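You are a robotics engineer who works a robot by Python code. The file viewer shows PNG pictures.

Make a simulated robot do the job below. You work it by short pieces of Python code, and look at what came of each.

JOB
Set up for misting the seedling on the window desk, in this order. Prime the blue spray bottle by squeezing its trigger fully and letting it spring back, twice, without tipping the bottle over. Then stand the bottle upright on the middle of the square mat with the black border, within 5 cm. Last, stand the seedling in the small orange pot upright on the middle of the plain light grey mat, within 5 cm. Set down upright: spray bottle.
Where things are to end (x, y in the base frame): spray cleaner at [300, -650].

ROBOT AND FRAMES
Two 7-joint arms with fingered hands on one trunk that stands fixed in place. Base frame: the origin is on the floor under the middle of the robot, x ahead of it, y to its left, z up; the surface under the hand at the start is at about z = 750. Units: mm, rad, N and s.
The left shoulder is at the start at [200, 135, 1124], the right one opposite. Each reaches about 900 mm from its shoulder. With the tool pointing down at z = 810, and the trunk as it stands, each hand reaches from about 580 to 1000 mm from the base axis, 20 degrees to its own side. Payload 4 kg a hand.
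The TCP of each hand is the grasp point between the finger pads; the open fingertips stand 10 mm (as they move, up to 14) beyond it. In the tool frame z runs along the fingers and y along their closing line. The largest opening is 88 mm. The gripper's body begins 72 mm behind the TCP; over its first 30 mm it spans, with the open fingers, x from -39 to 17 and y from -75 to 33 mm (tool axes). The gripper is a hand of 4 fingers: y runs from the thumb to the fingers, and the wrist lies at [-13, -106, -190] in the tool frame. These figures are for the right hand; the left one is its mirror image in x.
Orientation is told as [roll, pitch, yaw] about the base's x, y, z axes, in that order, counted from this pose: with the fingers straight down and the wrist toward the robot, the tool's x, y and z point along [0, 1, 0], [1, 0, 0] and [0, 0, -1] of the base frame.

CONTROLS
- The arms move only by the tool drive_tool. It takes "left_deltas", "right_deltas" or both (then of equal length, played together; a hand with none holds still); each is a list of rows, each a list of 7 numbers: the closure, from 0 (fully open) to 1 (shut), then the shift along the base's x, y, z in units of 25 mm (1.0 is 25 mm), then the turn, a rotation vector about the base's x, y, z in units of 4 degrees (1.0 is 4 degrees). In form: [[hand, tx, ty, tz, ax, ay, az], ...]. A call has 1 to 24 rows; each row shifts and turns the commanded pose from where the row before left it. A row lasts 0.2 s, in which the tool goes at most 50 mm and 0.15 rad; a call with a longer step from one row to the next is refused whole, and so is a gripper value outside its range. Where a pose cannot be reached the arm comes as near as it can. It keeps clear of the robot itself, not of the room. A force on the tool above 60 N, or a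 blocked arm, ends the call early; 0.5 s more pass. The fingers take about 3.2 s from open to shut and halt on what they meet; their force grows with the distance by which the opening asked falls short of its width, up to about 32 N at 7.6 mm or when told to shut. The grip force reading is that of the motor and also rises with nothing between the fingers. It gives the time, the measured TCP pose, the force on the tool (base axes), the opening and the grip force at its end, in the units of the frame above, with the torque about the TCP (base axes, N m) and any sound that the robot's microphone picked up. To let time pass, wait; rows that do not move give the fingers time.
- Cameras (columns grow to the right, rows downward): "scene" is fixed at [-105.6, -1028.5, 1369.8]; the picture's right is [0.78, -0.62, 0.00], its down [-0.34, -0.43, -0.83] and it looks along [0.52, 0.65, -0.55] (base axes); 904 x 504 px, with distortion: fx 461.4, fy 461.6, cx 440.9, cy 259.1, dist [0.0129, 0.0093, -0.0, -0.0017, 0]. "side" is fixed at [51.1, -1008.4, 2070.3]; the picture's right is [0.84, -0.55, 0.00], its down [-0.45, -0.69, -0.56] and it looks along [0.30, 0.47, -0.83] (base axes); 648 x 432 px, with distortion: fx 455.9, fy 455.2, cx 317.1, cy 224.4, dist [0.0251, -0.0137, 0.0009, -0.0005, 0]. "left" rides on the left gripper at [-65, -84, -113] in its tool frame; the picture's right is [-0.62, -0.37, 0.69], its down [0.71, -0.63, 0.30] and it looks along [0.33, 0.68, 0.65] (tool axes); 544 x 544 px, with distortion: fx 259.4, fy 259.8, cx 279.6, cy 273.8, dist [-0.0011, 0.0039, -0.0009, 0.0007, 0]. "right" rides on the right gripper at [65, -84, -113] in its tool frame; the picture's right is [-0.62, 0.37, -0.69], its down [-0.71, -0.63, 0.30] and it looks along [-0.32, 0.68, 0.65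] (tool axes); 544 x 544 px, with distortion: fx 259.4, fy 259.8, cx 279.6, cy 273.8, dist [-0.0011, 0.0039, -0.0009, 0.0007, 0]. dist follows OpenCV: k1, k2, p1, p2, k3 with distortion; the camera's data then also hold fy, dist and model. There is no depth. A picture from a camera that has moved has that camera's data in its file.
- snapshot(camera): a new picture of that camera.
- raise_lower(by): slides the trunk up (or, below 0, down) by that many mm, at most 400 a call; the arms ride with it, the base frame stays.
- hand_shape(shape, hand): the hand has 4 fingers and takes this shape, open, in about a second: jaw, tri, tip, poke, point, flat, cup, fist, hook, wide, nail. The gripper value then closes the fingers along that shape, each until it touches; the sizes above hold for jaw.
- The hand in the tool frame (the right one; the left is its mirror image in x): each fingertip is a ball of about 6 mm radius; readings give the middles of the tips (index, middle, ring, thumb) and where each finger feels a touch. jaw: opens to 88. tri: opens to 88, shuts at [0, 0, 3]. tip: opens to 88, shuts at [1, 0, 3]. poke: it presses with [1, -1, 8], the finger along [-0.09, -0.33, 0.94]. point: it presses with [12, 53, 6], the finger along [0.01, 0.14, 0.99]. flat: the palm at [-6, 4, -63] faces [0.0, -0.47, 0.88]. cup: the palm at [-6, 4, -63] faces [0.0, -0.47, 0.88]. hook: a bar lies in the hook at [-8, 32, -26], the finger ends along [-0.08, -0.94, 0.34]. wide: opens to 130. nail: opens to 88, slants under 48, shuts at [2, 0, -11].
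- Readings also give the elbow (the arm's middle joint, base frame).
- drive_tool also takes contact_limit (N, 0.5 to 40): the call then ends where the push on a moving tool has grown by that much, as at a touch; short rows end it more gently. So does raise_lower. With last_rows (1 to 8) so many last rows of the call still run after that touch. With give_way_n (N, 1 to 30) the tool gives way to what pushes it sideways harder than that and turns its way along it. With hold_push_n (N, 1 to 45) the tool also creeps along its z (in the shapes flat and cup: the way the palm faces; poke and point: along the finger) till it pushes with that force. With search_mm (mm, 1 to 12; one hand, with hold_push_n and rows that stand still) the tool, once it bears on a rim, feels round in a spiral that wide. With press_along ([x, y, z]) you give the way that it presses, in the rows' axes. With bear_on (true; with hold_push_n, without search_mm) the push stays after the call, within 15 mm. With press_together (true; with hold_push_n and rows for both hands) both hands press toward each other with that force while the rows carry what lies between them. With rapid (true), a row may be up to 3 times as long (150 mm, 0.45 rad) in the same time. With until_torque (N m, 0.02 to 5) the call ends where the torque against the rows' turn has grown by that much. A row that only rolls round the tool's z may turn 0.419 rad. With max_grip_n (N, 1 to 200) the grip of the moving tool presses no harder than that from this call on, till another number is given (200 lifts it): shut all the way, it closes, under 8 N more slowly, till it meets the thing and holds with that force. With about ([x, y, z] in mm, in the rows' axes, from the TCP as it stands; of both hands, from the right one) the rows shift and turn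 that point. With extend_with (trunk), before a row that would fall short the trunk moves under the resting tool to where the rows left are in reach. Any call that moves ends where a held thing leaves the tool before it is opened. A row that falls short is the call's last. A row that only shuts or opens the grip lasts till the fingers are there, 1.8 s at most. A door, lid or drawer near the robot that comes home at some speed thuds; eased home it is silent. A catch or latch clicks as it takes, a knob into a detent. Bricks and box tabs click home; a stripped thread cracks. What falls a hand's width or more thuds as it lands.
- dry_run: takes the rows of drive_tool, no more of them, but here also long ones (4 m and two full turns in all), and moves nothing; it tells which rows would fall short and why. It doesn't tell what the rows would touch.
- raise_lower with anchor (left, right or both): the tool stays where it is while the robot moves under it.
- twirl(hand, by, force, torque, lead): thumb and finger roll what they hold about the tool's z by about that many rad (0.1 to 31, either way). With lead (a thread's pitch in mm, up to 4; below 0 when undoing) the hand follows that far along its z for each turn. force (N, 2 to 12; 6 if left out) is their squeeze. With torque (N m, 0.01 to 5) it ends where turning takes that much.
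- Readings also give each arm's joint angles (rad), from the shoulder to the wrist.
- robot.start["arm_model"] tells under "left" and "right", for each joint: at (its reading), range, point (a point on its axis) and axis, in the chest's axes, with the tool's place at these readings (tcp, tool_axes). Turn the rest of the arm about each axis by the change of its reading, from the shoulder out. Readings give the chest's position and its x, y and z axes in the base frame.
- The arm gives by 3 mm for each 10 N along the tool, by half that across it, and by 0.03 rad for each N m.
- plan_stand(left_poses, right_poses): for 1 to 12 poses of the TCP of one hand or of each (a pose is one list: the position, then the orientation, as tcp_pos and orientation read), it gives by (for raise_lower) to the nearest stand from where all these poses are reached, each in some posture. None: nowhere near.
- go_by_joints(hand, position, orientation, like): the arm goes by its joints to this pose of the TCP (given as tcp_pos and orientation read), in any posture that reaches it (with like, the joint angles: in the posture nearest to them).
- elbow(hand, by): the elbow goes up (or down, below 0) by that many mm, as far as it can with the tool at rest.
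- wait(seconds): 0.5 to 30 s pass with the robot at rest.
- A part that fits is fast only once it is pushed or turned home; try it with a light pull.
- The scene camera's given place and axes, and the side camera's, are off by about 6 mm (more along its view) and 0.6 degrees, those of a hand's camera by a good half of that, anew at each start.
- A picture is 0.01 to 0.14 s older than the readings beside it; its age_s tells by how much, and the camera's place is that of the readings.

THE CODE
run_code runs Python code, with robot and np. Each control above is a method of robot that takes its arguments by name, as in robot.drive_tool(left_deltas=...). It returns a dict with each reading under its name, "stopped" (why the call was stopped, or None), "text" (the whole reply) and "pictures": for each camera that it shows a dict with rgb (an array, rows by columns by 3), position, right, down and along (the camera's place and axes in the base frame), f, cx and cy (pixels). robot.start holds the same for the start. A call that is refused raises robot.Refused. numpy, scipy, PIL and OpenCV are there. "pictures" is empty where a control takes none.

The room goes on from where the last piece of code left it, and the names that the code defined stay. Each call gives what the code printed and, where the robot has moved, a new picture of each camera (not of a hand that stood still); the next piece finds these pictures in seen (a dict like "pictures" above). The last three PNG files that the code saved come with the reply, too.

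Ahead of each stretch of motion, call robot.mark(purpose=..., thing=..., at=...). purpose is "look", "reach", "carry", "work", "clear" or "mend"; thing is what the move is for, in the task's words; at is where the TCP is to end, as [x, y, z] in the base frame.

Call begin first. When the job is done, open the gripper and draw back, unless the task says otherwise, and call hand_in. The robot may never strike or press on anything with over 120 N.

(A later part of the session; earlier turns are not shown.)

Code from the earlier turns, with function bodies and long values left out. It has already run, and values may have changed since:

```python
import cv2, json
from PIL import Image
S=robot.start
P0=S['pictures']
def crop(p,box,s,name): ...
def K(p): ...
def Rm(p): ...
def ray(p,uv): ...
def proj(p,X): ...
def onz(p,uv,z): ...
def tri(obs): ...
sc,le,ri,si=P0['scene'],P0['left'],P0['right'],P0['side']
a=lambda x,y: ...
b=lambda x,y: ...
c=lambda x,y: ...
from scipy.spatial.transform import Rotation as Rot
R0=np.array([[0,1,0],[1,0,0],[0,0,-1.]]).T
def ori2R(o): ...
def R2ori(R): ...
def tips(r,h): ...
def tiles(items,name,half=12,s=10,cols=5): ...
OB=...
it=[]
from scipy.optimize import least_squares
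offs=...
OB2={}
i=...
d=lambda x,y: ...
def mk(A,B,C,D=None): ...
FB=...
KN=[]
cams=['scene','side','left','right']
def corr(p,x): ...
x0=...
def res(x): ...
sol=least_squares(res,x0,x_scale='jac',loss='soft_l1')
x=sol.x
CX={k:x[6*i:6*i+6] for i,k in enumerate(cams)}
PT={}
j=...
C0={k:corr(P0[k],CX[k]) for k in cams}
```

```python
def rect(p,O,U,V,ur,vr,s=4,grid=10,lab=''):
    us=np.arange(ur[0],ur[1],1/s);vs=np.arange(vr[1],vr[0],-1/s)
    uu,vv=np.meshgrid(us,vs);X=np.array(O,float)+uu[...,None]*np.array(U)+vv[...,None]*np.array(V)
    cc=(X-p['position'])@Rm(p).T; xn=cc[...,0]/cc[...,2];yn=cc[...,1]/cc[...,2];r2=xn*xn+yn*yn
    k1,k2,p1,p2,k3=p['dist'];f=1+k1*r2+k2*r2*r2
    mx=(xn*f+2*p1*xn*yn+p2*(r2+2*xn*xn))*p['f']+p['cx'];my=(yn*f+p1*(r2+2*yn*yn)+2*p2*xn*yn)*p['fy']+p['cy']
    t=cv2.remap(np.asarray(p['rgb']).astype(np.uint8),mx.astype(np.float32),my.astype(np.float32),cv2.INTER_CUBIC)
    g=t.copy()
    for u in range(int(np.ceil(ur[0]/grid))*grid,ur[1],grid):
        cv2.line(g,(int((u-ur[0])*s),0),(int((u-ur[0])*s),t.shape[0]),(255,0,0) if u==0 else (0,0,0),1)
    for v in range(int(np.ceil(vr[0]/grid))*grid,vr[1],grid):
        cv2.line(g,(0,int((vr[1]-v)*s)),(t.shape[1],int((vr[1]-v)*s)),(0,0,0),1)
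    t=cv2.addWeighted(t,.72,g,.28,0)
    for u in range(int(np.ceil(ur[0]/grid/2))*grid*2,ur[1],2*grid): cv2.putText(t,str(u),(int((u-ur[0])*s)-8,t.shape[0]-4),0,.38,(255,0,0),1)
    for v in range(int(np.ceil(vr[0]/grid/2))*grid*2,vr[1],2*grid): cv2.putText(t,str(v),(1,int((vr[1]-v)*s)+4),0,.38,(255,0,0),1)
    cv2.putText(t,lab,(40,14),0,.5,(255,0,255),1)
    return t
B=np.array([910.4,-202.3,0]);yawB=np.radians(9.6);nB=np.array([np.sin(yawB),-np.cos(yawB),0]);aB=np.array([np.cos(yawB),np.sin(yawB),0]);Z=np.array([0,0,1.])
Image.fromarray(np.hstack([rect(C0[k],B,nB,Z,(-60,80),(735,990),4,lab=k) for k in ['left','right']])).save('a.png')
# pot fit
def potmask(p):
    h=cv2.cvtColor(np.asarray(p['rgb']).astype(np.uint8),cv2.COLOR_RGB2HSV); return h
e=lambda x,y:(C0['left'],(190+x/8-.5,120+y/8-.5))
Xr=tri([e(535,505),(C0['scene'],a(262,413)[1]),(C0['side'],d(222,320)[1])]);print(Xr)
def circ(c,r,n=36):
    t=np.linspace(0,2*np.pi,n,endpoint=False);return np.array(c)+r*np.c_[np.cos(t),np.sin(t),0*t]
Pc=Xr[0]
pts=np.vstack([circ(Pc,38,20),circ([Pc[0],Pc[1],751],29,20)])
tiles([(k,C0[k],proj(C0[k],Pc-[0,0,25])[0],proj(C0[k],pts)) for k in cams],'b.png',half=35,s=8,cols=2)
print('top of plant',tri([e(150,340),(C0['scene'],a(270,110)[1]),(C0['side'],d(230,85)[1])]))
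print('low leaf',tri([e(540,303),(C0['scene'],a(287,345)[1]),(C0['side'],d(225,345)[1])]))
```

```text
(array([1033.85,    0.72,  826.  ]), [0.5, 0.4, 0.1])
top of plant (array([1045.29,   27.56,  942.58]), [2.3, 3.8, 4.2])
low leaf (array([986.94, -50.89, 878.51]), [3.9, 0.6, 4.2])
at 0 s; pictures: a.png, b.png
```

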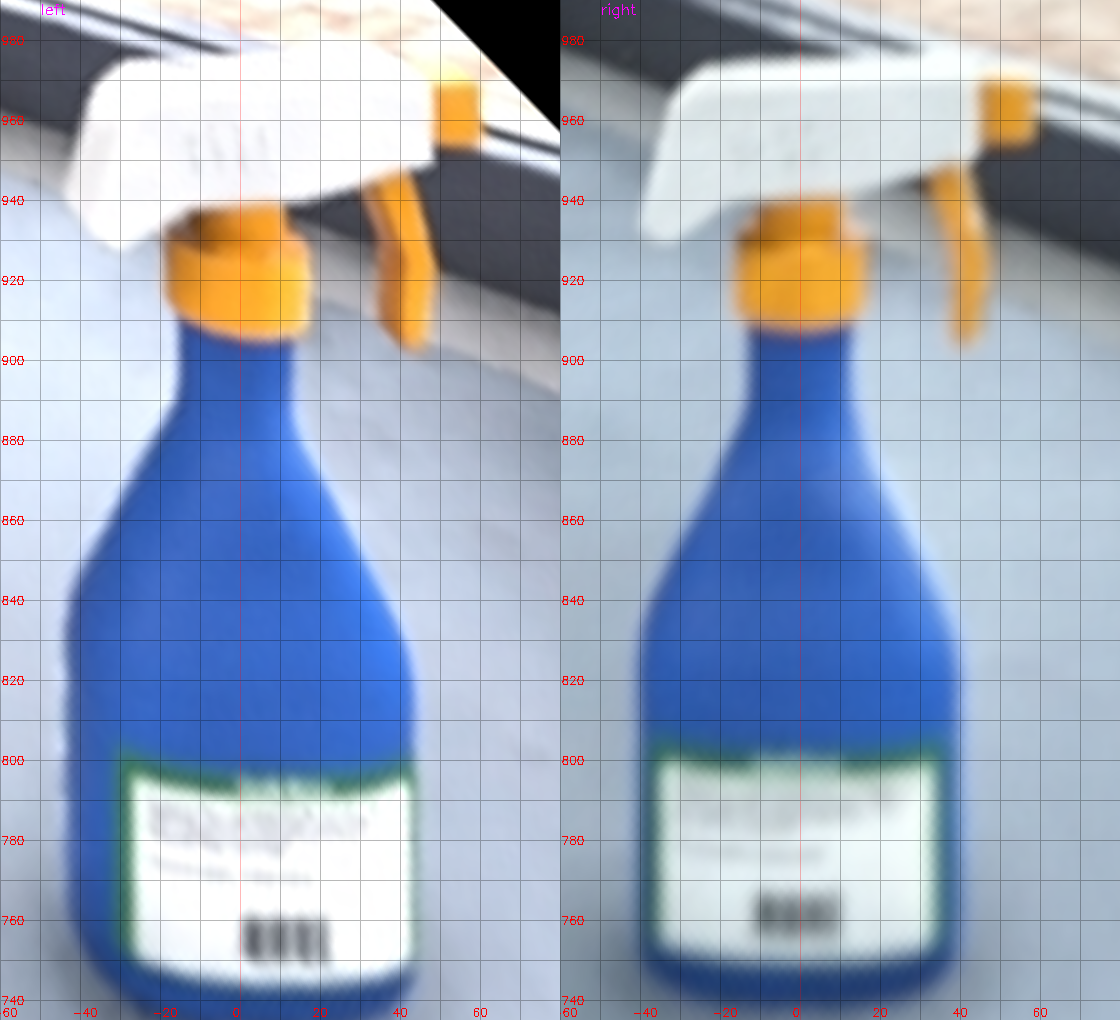

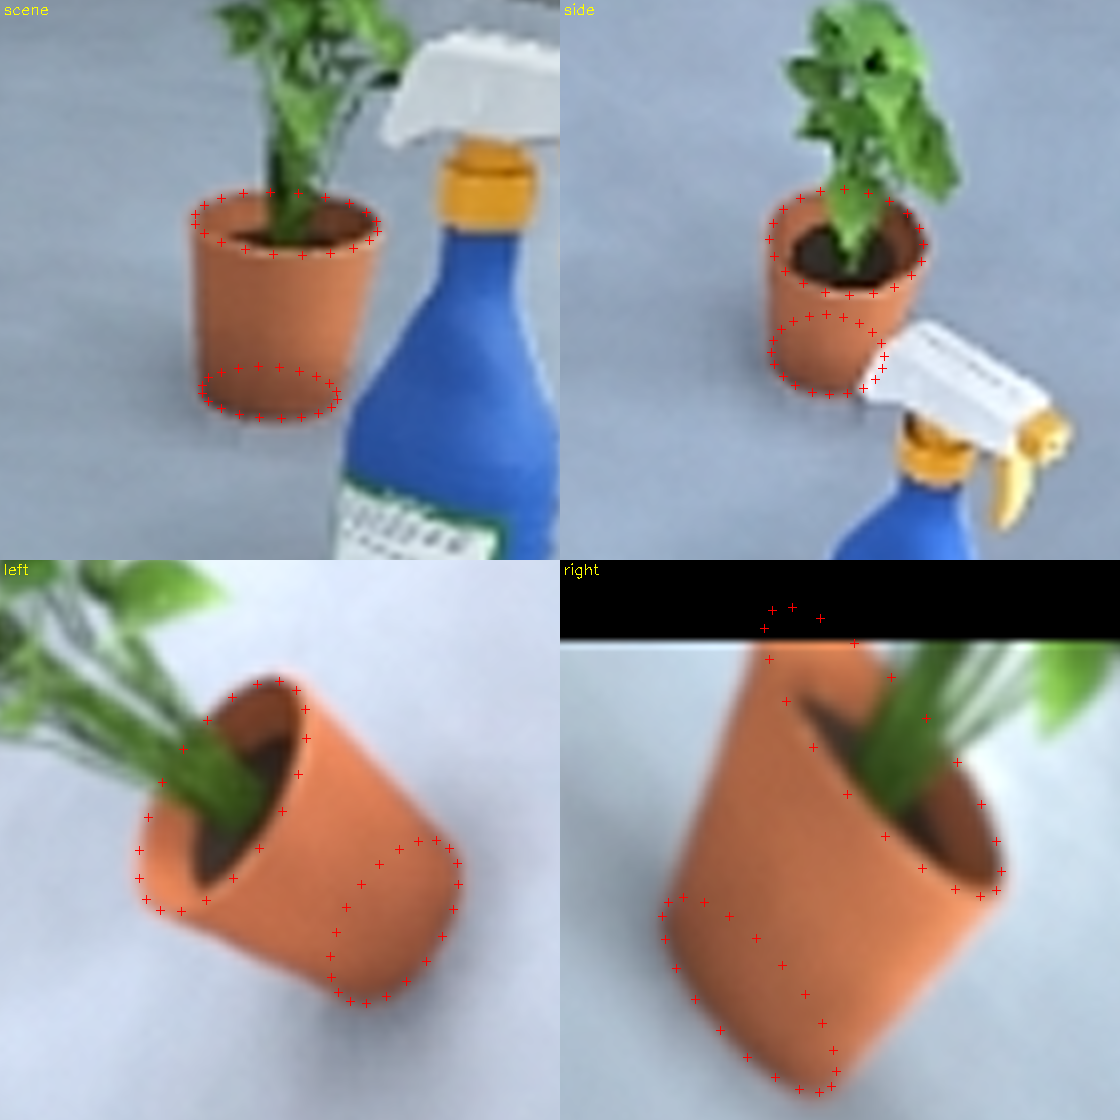

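```python
from scipy.spatial.transform import Slerp, RotationSpline
from scipy.interpolate import CubicSpline, PchipInterpolator
last=S
def pose(h,r=None):
    r=r or last; return np.array(r[h+'_tcp_pos'],float),ori2R(r[h+'_orientation'])
def Ryz(y,z):
    z=np.array(z,float);z/=np.linalg.norm(z);y=np.array(y,float);y=y-z*(y@z);y/=np.linalg.norm(y);return np.c_[np.cross(y,z),y,z]
def side(h,yaw,pitch):
    ya,p=np.radians([yaw,pitch]);z=[np.cos(ya)*np.cos(p),np.sin(ya)*np.cos(p),-np.sin(p)];y=np.array([-np.sin(ya),np.cos(ya),0])*(1 if h=='left' else -1);return Ryz(y,z)
def torows(p0,Rr,seq):
    rows=[]
    for p,R,cl in seq:
        rows.append([float(cl)]+list((np.array(p)-p0)/25)+list(np.degrees(Rot.from_matrix(R@Rr.T).as_rotvec())/4));p0=np.array(p,float);Rr=R
    return [[float(v) for v in r] for r in rows]
Rsq=Ryz(nB,aB);Rtop=Ryz(aB,-Z)
def bp(u,w,z): return B+nB*u+aB*w+Z*z
rz=lambda dg:Rot.from_euler('z',dg,degrees=True).as_matrix()
seq=[(bp(15,-70,916),Rsq,0),(bp(15,-4,916),Rsq,0),(bp(15,-60,925),Rsq,0),(bp(0,-10,1020),Rtop,0),(bp(0,0,960),Rtop,0),(bp(0,0,1010),Rtop,0),([600,-320,1010],rz(-25)@Rtop,0),([300,-650,1010],rz(-60)@Rtop,0),([300,-650,960],rz(-60)@Rtop,0)]
r=robot.dry_run(right_deltas=torows(*pose('right'),seq));print(r)
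for ya,p in [(-30,20),(-30,30),(-40,25)]:
    print(robot.plan_stand(left_poses=[[1034,1,800]+list(R2ori(side('left',ya,p))),[544,-322,800]+list(R2ori(side('left',-90,p)))])['text'])
print('platform',tri([(C0['scene'],(358,198)),(C0['side'],(247,217))]),tri([(C0['scene'],(360,219)),(C0['side'],(248,226))]))
for uv in [(379,255),(451,262),(415,225),(405,286)]: print(onz(C0['side'],uv,765))
print('brush',tri([(C0['scene'],(562,188)),(C0['side'],(391,210))]),tri([(C0['scene'],(602,176)),(C0['side'],(423,197))]),tri([(C0['scene'],(579,188)),(C0['side'],(403,207))]))
print('caddy',tri([(C0['scene'],(600,305)),(C0['side'],(396,305))]),onz(C0['side'],(393,388),800))
```

```text
{'stopped': None, 'text': 'every row is in reach\nright fingertips at the last pose, as now bent (base frame): [[333.0, -684.0, 959.0], [323.0, -694.0, 958.0], [312.0, -703.0, 961.0], [266.0, -611.0, 959.0]]', 'every row is in reach': '', 'right fingertips at the last pose, as now bent (base frame)': [[333.0, -684.0, 959.0], [323.0, -694.0, 958.0], [312.0, -703.0, 961.0], [266.0, -611.0, 959.0]], 'pictures': {}}
by: -200.0
by: None
by: -200.0
platform (array([ 293.93, -236.79,  947.15]), [1.3, 1.3]) (array([ 292.  , -236.38,  899.03]), [0.1, 0.1])
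[ 628.66 -487.35  765.  ]
[ 809.94 -636.71  765.  ]
[ 805.62 -459.91  765.  ]
[ 628.66 -622.45  765.  ]
brush (array([ 679.62, -447.77,  936.76]), [1.2, 1.2]) (array([ 792.07, -466.53,  941.65]), [0.3, 0.3]) (array([ 723.98, -457.13,  928.2 ]), [1.4, 1.4])
caddy (array([ 540.96, -672.97,  823.15]), [0.4, 0.4]) [ 391.92 -852.16  800.  ]
at 0 s; pictures: scene, side
```

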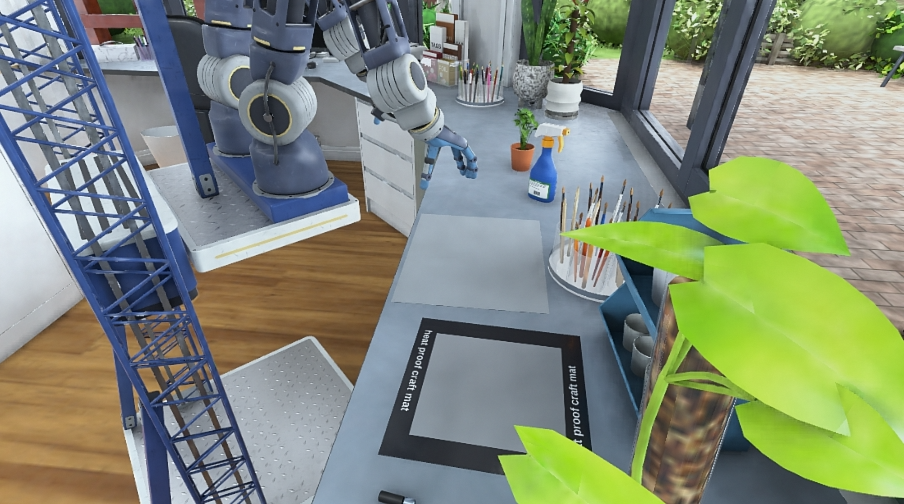

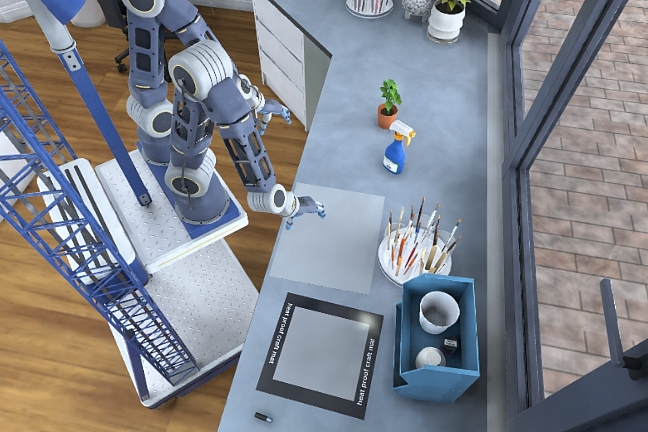

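```python
def path(p0,Rs,c0,wps,vmax=42,wmax=0.135,ramp=3,nmin=1):
    P=np.array([p0]+[w[0] for w in wps],float);Rl=Rot.from_matrix([Rs]+[w[1] for w in wps]);Cl=[c0]+[w[2] for w in wps]
    ds=[max(np.linalg.norm(P[i+1]-P[i])/vmax,(Rl[i+1]*Rl[i].inv()).magnitude()/wmax,1e-3) for i in range(len(wps))]
    t=np.r_[0,np.cumsum(ds)];fp=PchipInterpolator(t,P);fr=Slerp(t,Rl)
    tt=np.linspace(0,t[-1],600);pp=fp(tt);rr=fr(tt)
    cost=np.r_[0,np.cumsum(np.maximum(np.linalg.norm(np.diff(pp,axis=0),axis=1)/vmax,(rr[1:]*rr[:-1].inv()).magnitude()/wmax)+1e-9)]
    n=nmin
    while True:
        k=np.arange(n);w=np.minimum(1,np.minimum(k+.7,n-k-.3)/ramp)
        if w.sum()>=cost[-1]:break
        n+=1
    ts=np.clip(np.interp(np.cumsum(w)/w.sum()*cost[-1],cost,tt),0,t[-1])
    return [(fp(u),fr(u).as_matrix(),float(np.interp(u,t,Cl))) for u in ts]
CL={'left':0.,'right':0.}
def show(r,h):
    print('stopped:',r['stopped'])
    print('\n'.join(l for l in r['text'].split('\n') if not l.startswith(('left' if h=='right' else 'right')+'_') and not l.startswith('chest axes')))
def drive(h,rows,**kw):
    global last
    r=robot.drive_tool(**{h+'_deltas':rows},**kw);last=r;CL[h]=rows[-1][0];return r
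def go(h,wps,dry=False,kw={},**pk):
    p,R=pose(h);rows=torows(p,R,path(p,R,CL[h],wps,**pk));print(len(rows),'rows')
    if dry: return robot.dry_run(**{h+'_deltas':rows})['text']
    for i in range(0,len(rows),24):
        r=drive(h,rows[i:i+24],**kw)
        if r['stopped']:break
    show(r,h);return r
W=[(bp(15,-55,916),Rsq,0.09)]
t=go('right',W,dry=True);print(t)
if t.startswith('every row'):
    robot.mark(purpose='reach',thing='spray bottle trigger',at=[float(v) for v in bp(15,-4,916)])
    r=go('right',W)
```

```text
18 rows
every row is in reach
right fingertips at the last pose, as now bent (base frame): [[867.0, -274.0, 921.0], [868.0, -275.0, 907.0], [865.0, -276.0, 893.0], [850.0, -177.0, 916.0]]
18 rows
stopped: None
time: 5.2
right_tcp_pos: [857.6, -227.3, 916.4]
right_orientation: [1.572, -0.004, -1.404]
right_contact_force: [0.3, 0.7, -0.2]
right_moment: [0.0, 0.05, 0.0]
right_width: 78.5
right_finger_force: 0.1
right_shape: jaw
right_fingertips: [[5.2, 43.2, 3.7], [-8.4, 45.7, 3.5], [-23.0, 47.4, -0.6], [-0.2, -46.6, 2.4]]
right_joint angles: [0.815, 1.717, 1.077, 1.71, 2.855, 1.48, -2.681]
right_elbow: [468.3, -366.6, 1055.5]
right joints allow a turn about the tool's z of: [0.175, -1.745]
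trunk travel left (down, up): [-579.0, 191.0]
chest position: [201.6, 0.1, 1123.7]
at 5 s; pictures: scene, right, side
```

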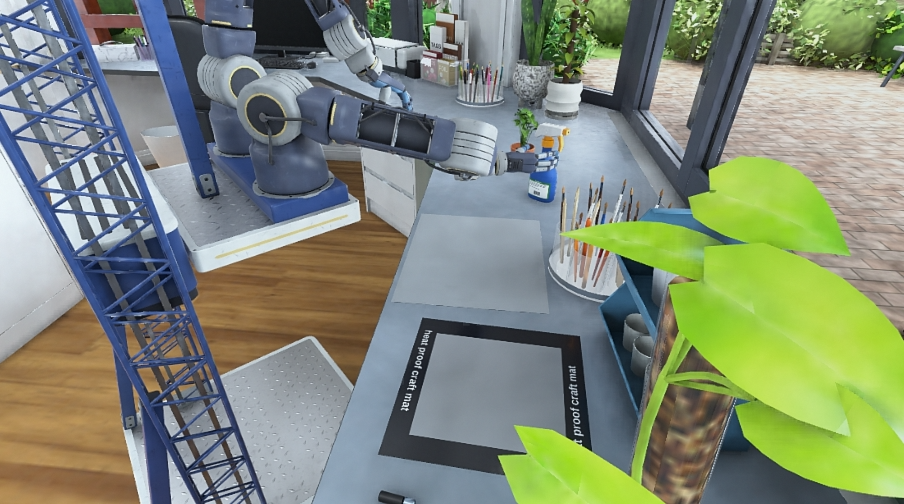

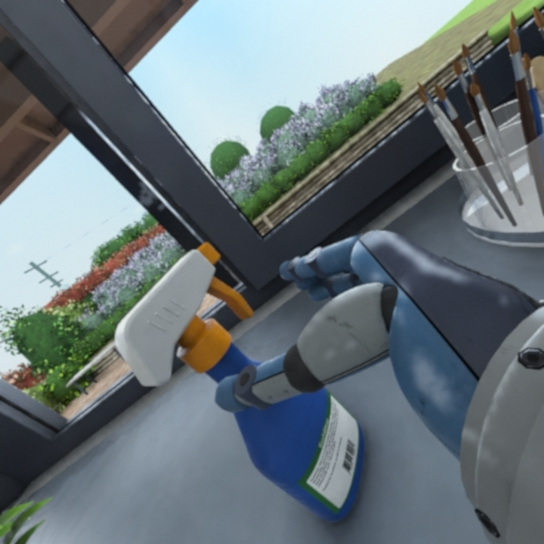

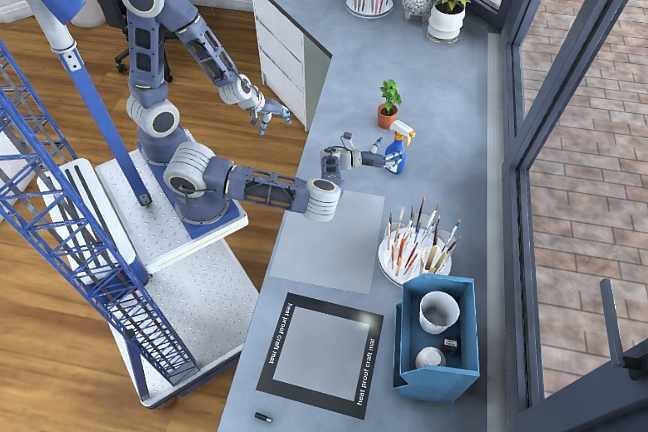

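```python
def snap(k):
    return corr(robot.snapshot(camera=k)['pictures'][k],CX[k])
r1=last;P1={k:robot.snapshot(camera=k)['pictures'][k] for k in cams};C1={k:corr(P1[k],CX[k]) for k in cams}
mp=np.vstack([[PT[n] for n in FB],circ(B+Z*911,16,12),circ(B+Z*931,16,12),tips(r1,'right')])
tiles([('r',C1['right'],(240,385),proj(C1['right'],mp))],'a.png',half=150,s=4,cols=1)
tiles([(k,C1[k],proj(C1[k],bp(15,-25,915))[0],proj(C1[k],tips(r1,'right'))) for k in ['scene','side','left']],'b.png',half=35,s=8,cols=2)
Image.fromarray(rect(C1['right'],B,nB,Z,(-70,80),(860,995),7)).save('c.png')
```

```text
at 5 s; pictures: a.png, b.png, c.png
```

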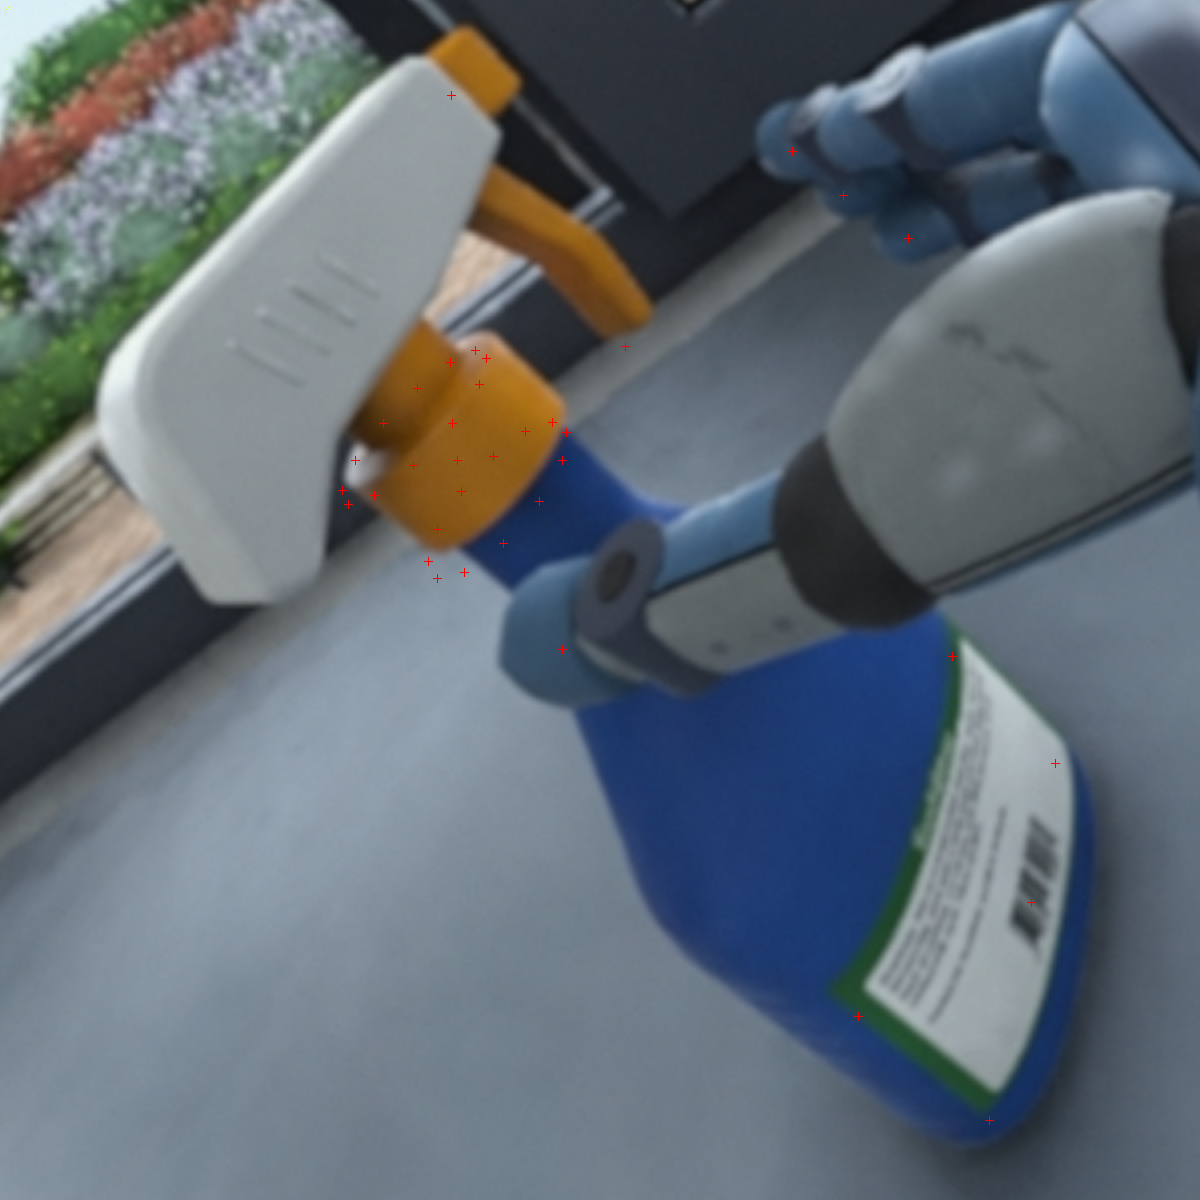

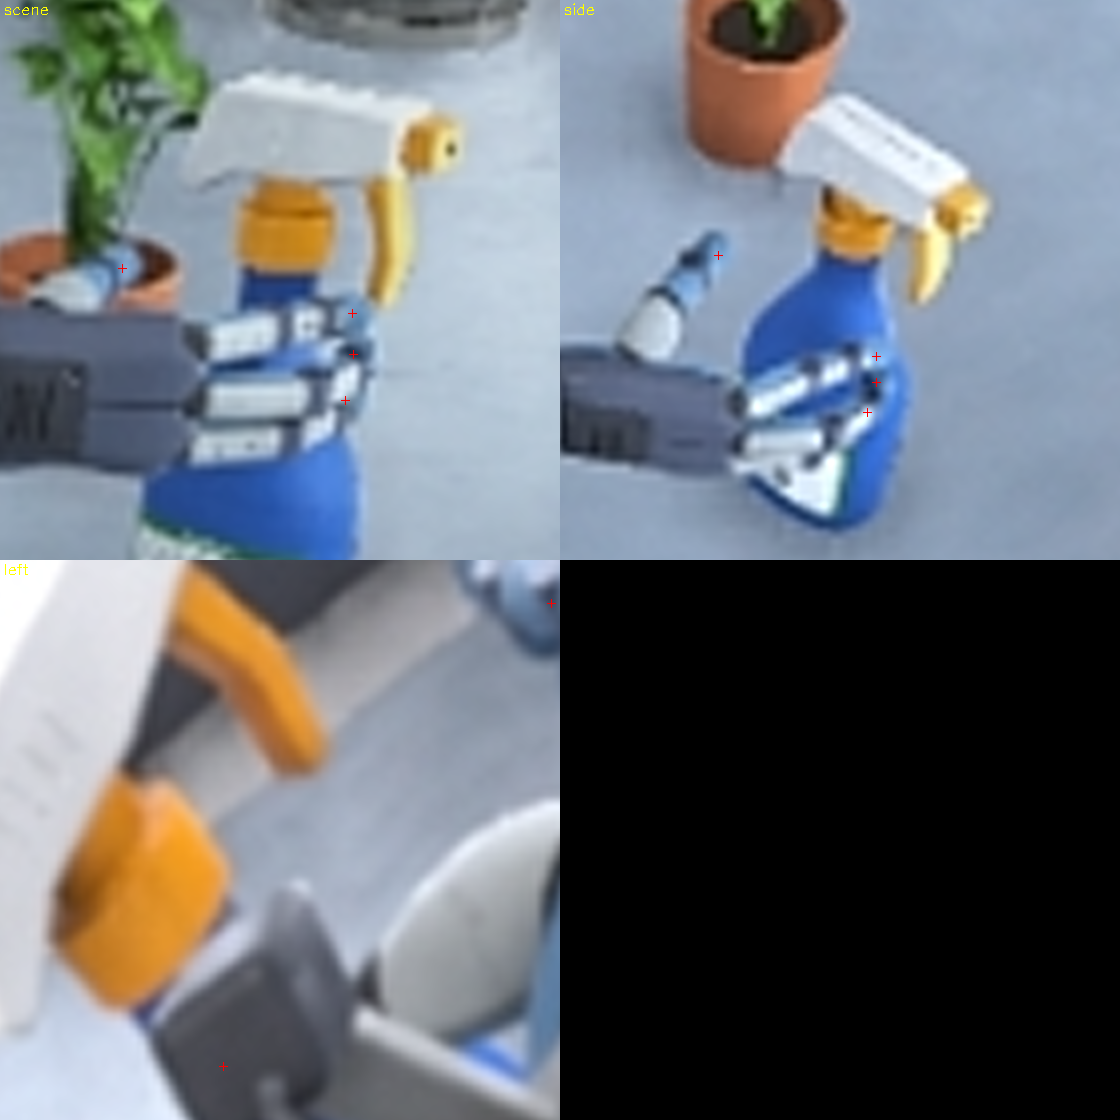

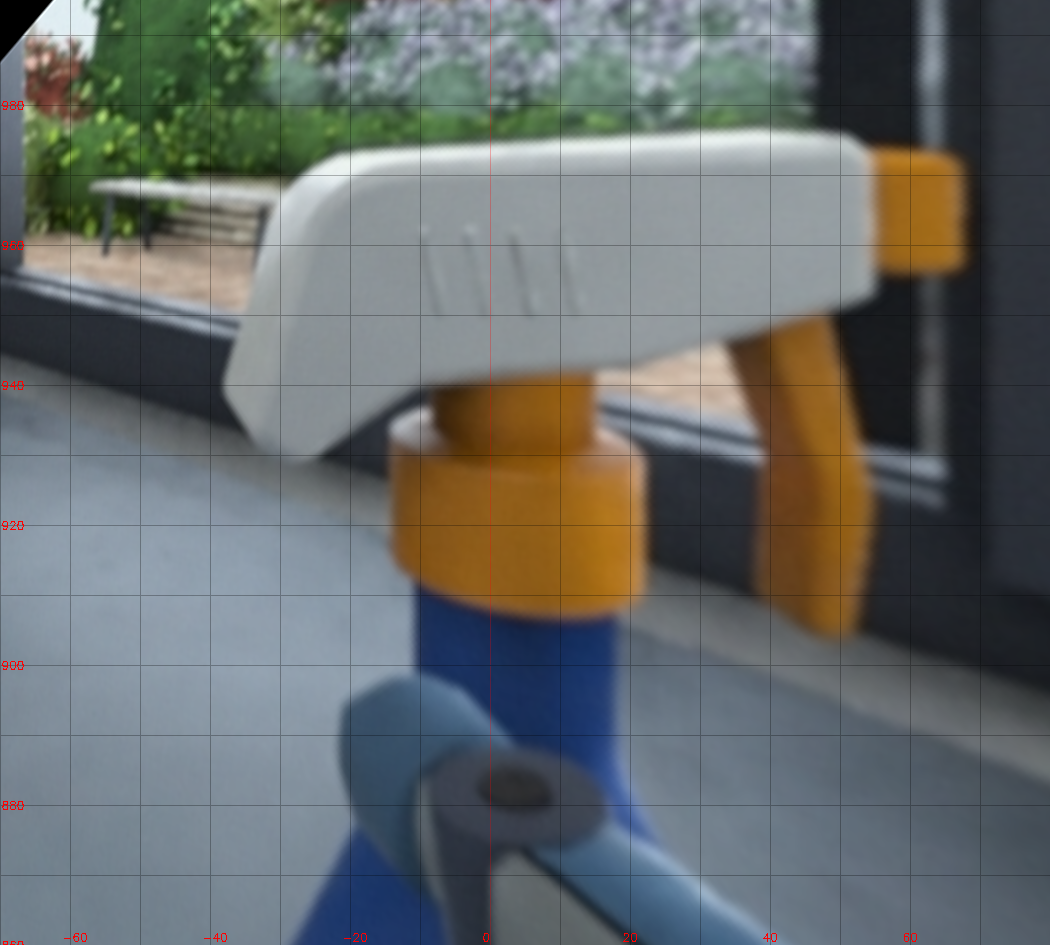

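```python
g=lambda X,Y:np.array([240+(X-600)/4,385+(Y-600)/4])
FB1=dict(tip=g(630,328),collar=g(457,440),TL=g(866,988),BL=g(998,1092),TR=g(963,642),BR=g(1066,745),bar=g(1035,883))
KN1=[]
for k,j,off,sg in [('scene',0,(-2/8,1/8),.5),('scene',3,(-2/8,-4/8),.5),('side',3,(-6/8,-7/8),.5),('side',0,(-.5,-.25),.5),('right',0,(-5/4,-10/4),1.5),('right',1,(5/4,-2),1.5),('right',2,(1,-9/4),1.5),('right',3,(-3,0),3)]:
    X=tips(r1,'right')[j];KN1.append((k,X,proj(C1[k],X)[0]+off,sg))
def res2(x):
    r=list(res(x));C={k:corr(P1[k],x[6*i:6*i+6]) for i,k in enumerate(cams)};j=25+2*len(OB2)
    for n in FB:
        if n in FB1: r+=list((proj(C['right'],x[j:j+3])[0]-FB1[n])/(2 if n=='tip' else 1.))
        j+=3
    for k,X,uv,sg in KN1: r+=list((proj(C[k],X)[0]-uv)/sg)
    return np.array(r)
sol=least_squares(res2,x,x_scale='jac',loss='soft_l1');x=sol.x
print(sol.cost,len(sol.fun),np.abs(sol.fun).max())
CX={k:x[6*i:6*i+6] for i,k in enumerate(cams)}
for k in cams: print(k,CX[k][:3],np.degrees(CX[k][3:]))
print('z',x[24]);j=25
for n in OB2: PT[n]=np.r_[x[j:j+2],x[24]];j+=2
for n in FB: PT[n]=x[j:j+3];j+=3;print(n,PT[n])
C0={k:corr(P0[k],CX[k]) for k in cams};C1={k:corr(P1[k],CX[k]) for k in cams}
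print('grey',np.mean([PT['m%d'%i] for i in (1,2,3,4)],0),'black',(PT['k2']+PT['k4'])/2)
print(np.sqrt(np.diag(np.linalg.inv(sol.jac.T@sol.jac)))[[24,-21,-20,-19]])
for u,v in [('TL','TR'),('BL','BR'),('collar','tip'),('collar','nozzle')]:
    dd=PT[v]-PT[u];print(np.degrees(np.arctan2(dd[0],-dd[1])))
B=np.r_[PT['collar'][:2],0]
T=[rect(p,B,nB,Z,(-55,75),(875,990),5,lab=l) for l,p in [('r1',C1['right']),('r0',C0['right']),('scene',C1['scene']),('side',C1['side'])]]
Image.fromarray(np.vstack([np.hstack(T[:2]),np.hstack(T[2:])])).save('a.png')
```

```text
30.91364134413784 209 1.9084487766842528
scene [-0.39 -2.46 13.19] [-0.07  0.58  0.2 ]
side [-3.98 -0.77 -7.99] [ 0.25  0.02 -0.22]
left [-2.66  0.6   8.14] [-0.46 -0.16  0.17]
right [-0.93  0.8  -2.6 ] [0.06 0.36 0.3 ]
z 752.2109319373923
tip [ 916.94 -244.49  905.56]
collar [ 909.97 -204.35  921.84]
nozzle [ 917.53 -255.74  965.44]
bar [ 884.77 -208.05  776.92]
TL [ 884.7  -174.79  811.11]
TR [ 895.86 -238.71  809.19]
BR [ 896.44 -238.94  766.39]
BL [ 887.26 -175.01  766.22]
grey [ 543.48 -323.31  752.21] black [ 295.86 -649.17  752.21]
[1.04 1.82 0.75 0.98]
9.897988465369995
8.16566626930289
9.84582159271654
8.365653514576351
at 5 s; pictures: a.png
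```

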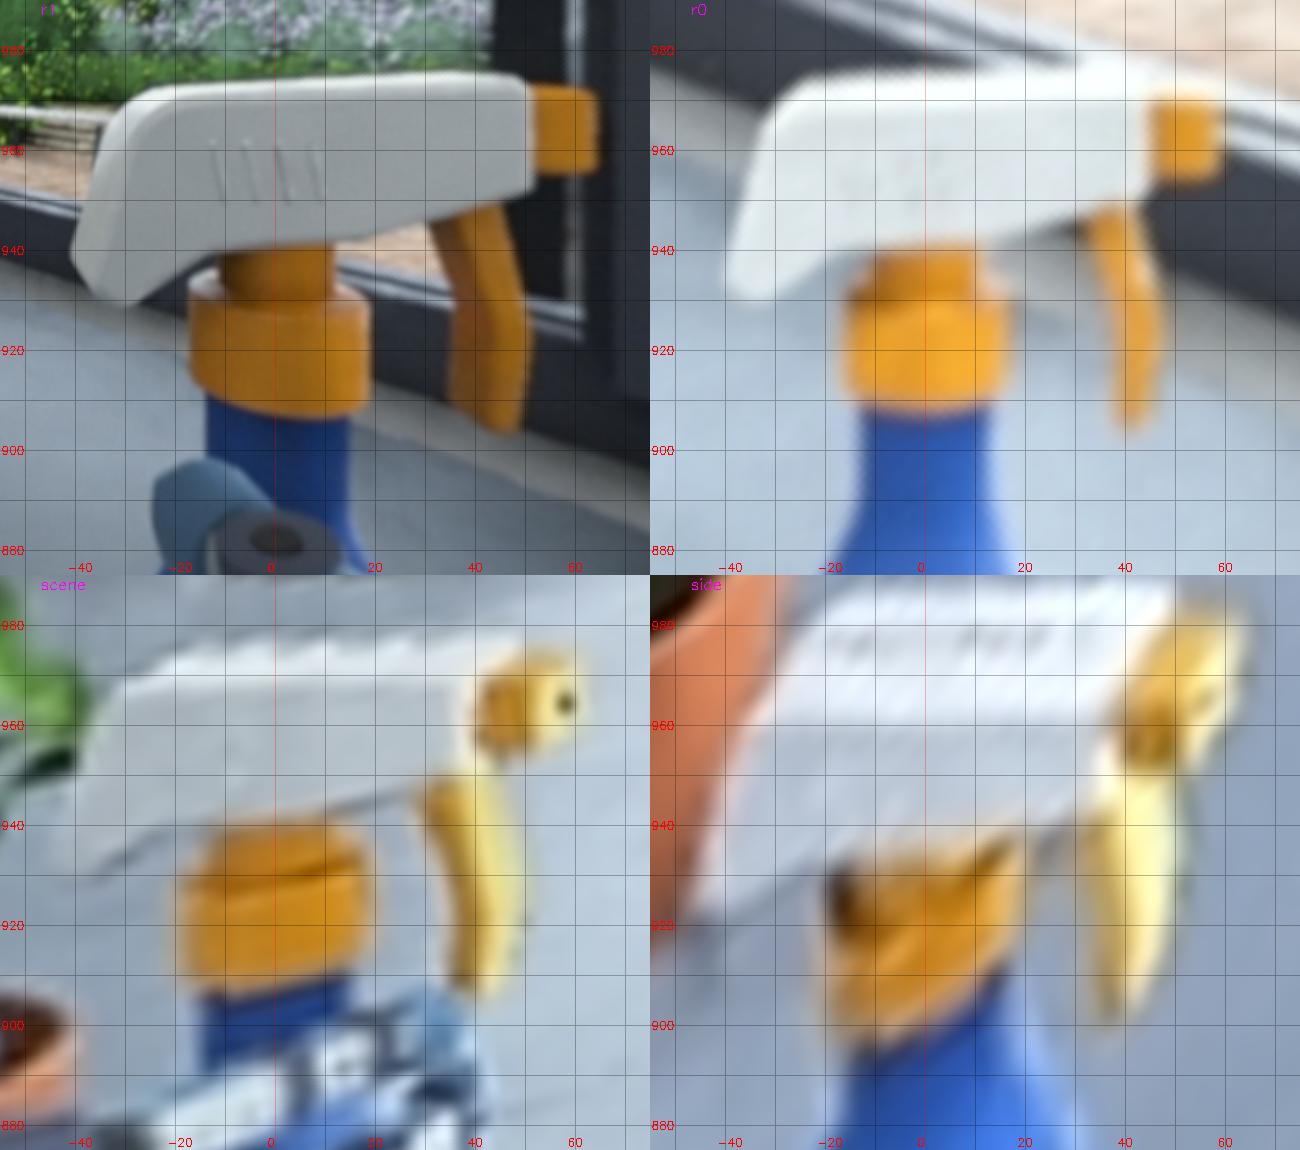

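```python
def inB(X): 
    X=np.atleast_2d(X)-B;return np.c_[X@nB,X@aB,X[:,2]]
r=go('right',[(bp(16.5,-20,917.5),Rsq,0.09),(bp(16.5,-4,917.5),Rsq,0.16)],vmax=16,ramp=2)
print(inB(tips(r,'right')),inB(pose('right')[0]))
def look4(name='a.png'):
    global Cn
    Cn={k:snap(k) for k in cams}
    T=[rect(Cn[k],B,nB,Z,(-55,75),(875,990),5,lab=k) for k in ['right','left','scene','side']]
    Image.fromarray(np.vstack([np.hstack(T[:2]),np.hstack(T[2:])])).save(name)
look4()
```

```text
5 rows
stopped: None
time: 6.7
right_tcp_pos: [908.8, -219.9, 916.1]
right_orientation: [1.564, 0.004, -1.404]
right_contact_force: [-0.2, -0.5, -0.9]
right_moment: [-0.05, -0.02, 0.01]
right_width: 74.4
right_finger_force: 0.0
right_shape: jaw
right_fingertips: [[5.4, 40.8, 4.9], [-9.1, 41.6, 3.7], [-22.7, 43.9, -0.6], [0.2, -40.9, 3.5]]
right_joint angles: [0.728, 1.766, 1.168, 1.503, 2.866, 1.351, -2.723]
right_elbow: [482.8, -343.2, 1041.2]
right joints allow a turn about the tool's z of: [0.175, -1.745]
trunk travel left (down, up): [-579.0, 191.0]
chest position: [202.4, 1.2, 1123.4]
[[ 55.96   1.16 921.3 ]
 [ 56.7   -0.14 906.81]
 [ 58.95  -4.53 893.23]
 [-25.76  -0.22 916.44]] [[ 15.14  -3.75 916.1 ]]
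at 7 s; pictures: scene, right, side, a.png
```

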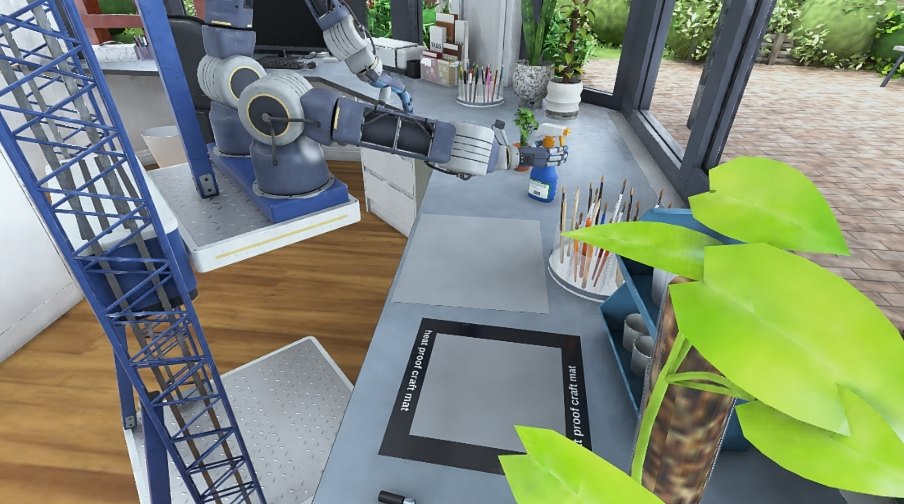

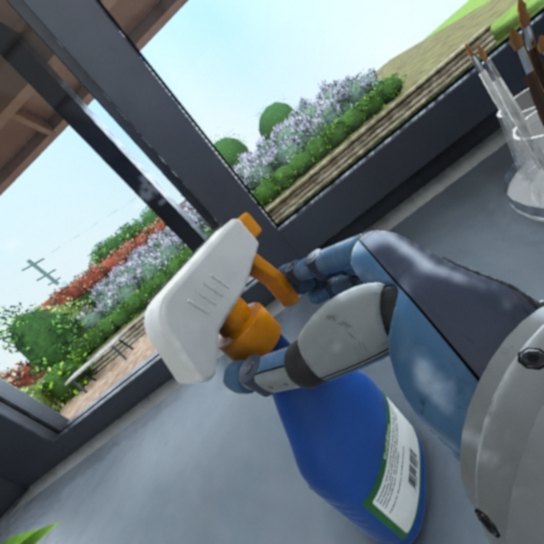

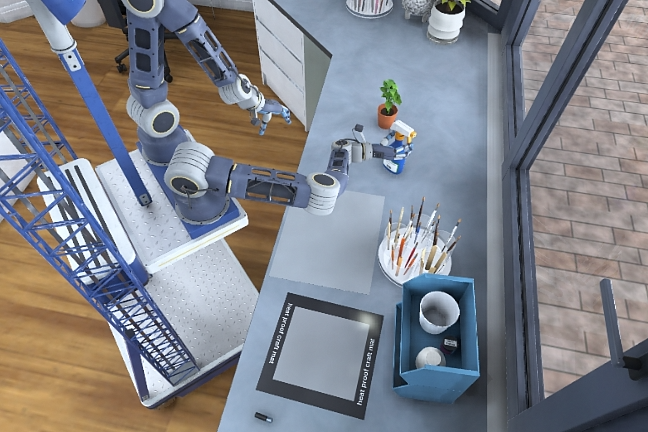

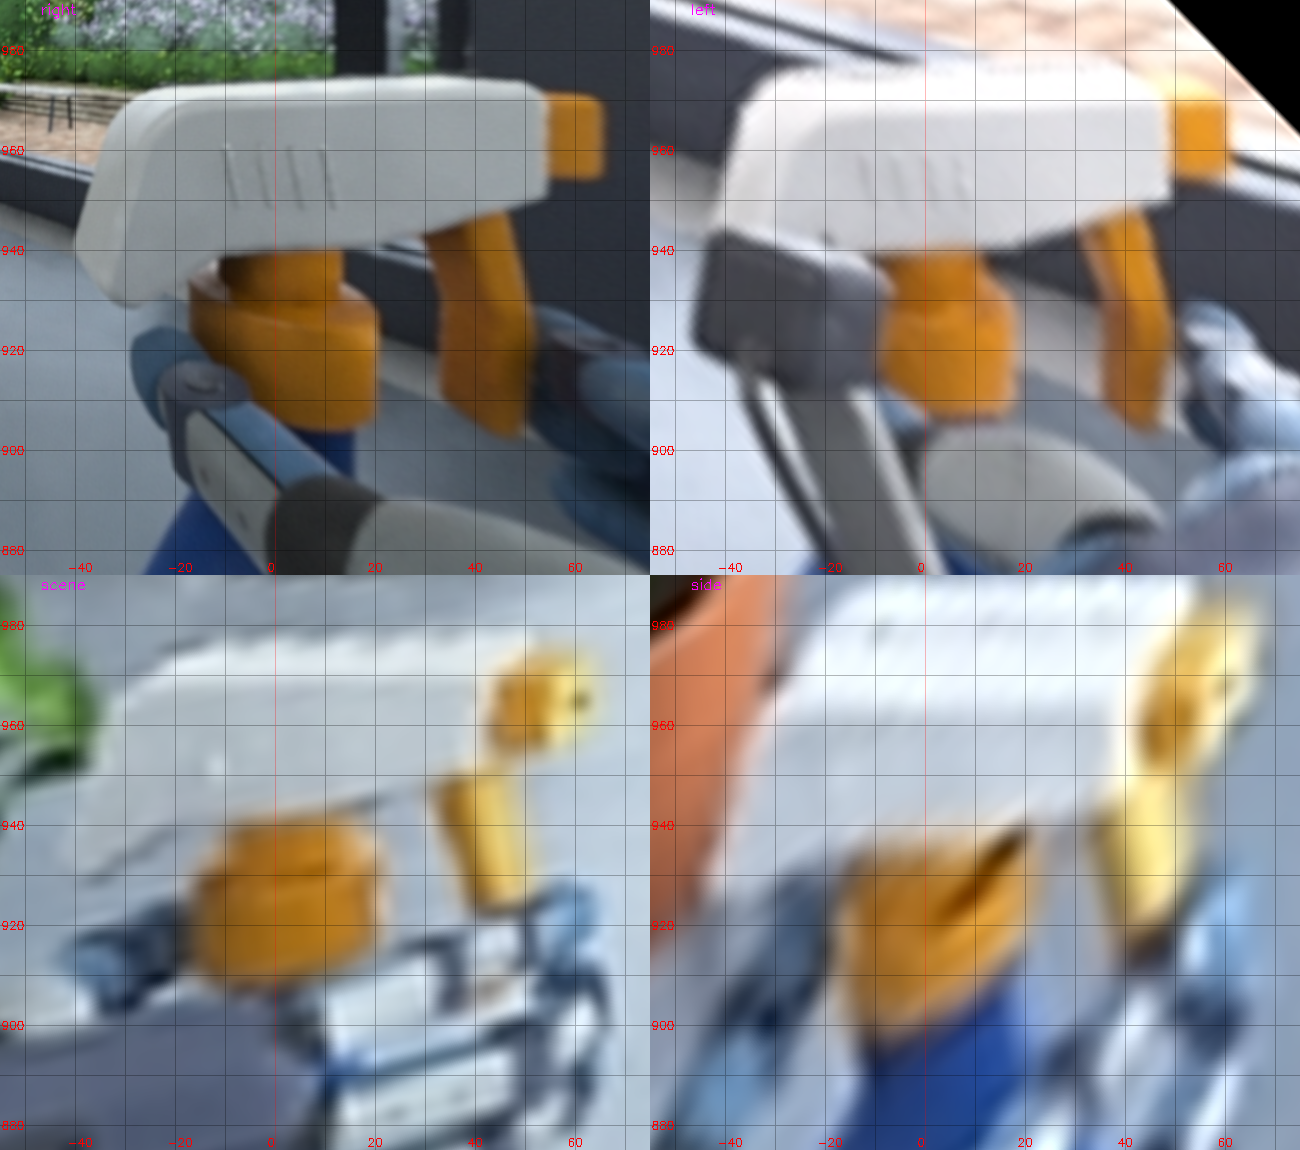

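```python
print([k for k in r.keys()])
T=[rect(p,B,nB,Z,(-55,75),(730,990),3,lab=l) for l,p in [('scene0',C0['scene']),('scene',Cn['scene']),('side0',C0['side']),('side',Cn['side'])]]
Image.fromarray(np.hstack(T)).save('a.png')
def shift(p,q,box):
    A_=cv2.cvtColor(np.asarray(p['rgb']).astype(np.uint8),cv2.COLOR_RGB2GRAY).astype(np.float32);B_=cv2.cvtColor(np.asarray(q['rgb']).astype(np.uint8),cv2.COLOR_RGB2GRAY).astype(np.float32)
    x0_,y0_,x1_,y1_=box;s=10;m=5
    t=cv2.resize(A_[y0_:y1_,x0_:x1_],None,fx=s,fy=s,interpolation=cv2.INTER_CUBIC);u=cv2.resize(B_[y0_-m:y1_+m,x0_-m:x1_+m],None,fx=s,fy=s,interpolation=cv2.INTER_CUBIC)
    _,v,_,l=cv2.minMaxLoc(cv2.matchTemplate(u,t,cv2.TM_CCOEFF_NORMED));return np.array(l)/s-m,round(v,3)
print('scene head',shift(C0['scene'],Cn['scene'],(545,122,573,138)),'base',shift(C0['scene'],Cn['scene'],(526,180,560,205)))
print('side head',shift(C0['side'],Cn['side'],(398,118,418,136)),'base',shift(C0['side'],Cn['side'],(381,162,406,177)))
print('left head',shift(C0['left'],Cn['left'],(280,6,335,60)))
T=[rect(p,B,nB,Z,(-55,95),(720,990),4,lab=l) for l,p in [('r1',C1['right']),('r',Cn['right'])]]
Image.fromarray(np.hstack(T)).save('b.png')
mp=np.vstack([[PT[n] for n in FB],circ(B+Z*911,16.5,12),circ(B+Z*933,16.5,12),tips(r,'right')])
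tiles([('r',Cn['right'],(290,375),proj(Cn['right'],mp))],'c.png',half=165,s=4,cols=1)
```

```text
['stopped', 'text', 'time', 'left_tcp_pos', 'left_orientation', 'left_contact_force', 'left_moment', 'left_width', 'left_finger_force', 'left_shape', 'left_fingertips', 'left_joint angles', 'left_elbow', 'right_tcp_pos', 'right_orientation', 'right_contact_force', 'right_moment', 'right_width', 'right_finger_force', 'right_shape', 'right_fingertips', 'right_joint angles', 'right_elbow', "right joints allow a turn about the tool's z of", 'trunk travel left (down, up)', 'chest position', 'chest axes', 'pictures']
scene head (array([ 0.9, -0.2]), 0.923) base (array([ 0.2, -0.1]), 0.988)
side head (array([1., 0.]), 0.951) base (array([ 0.1, -0.1]), 0.99)
left head (array([-0.3, -0.3]), 0.948)
at 7 s; pictures: a.png, b.png, c.png
```

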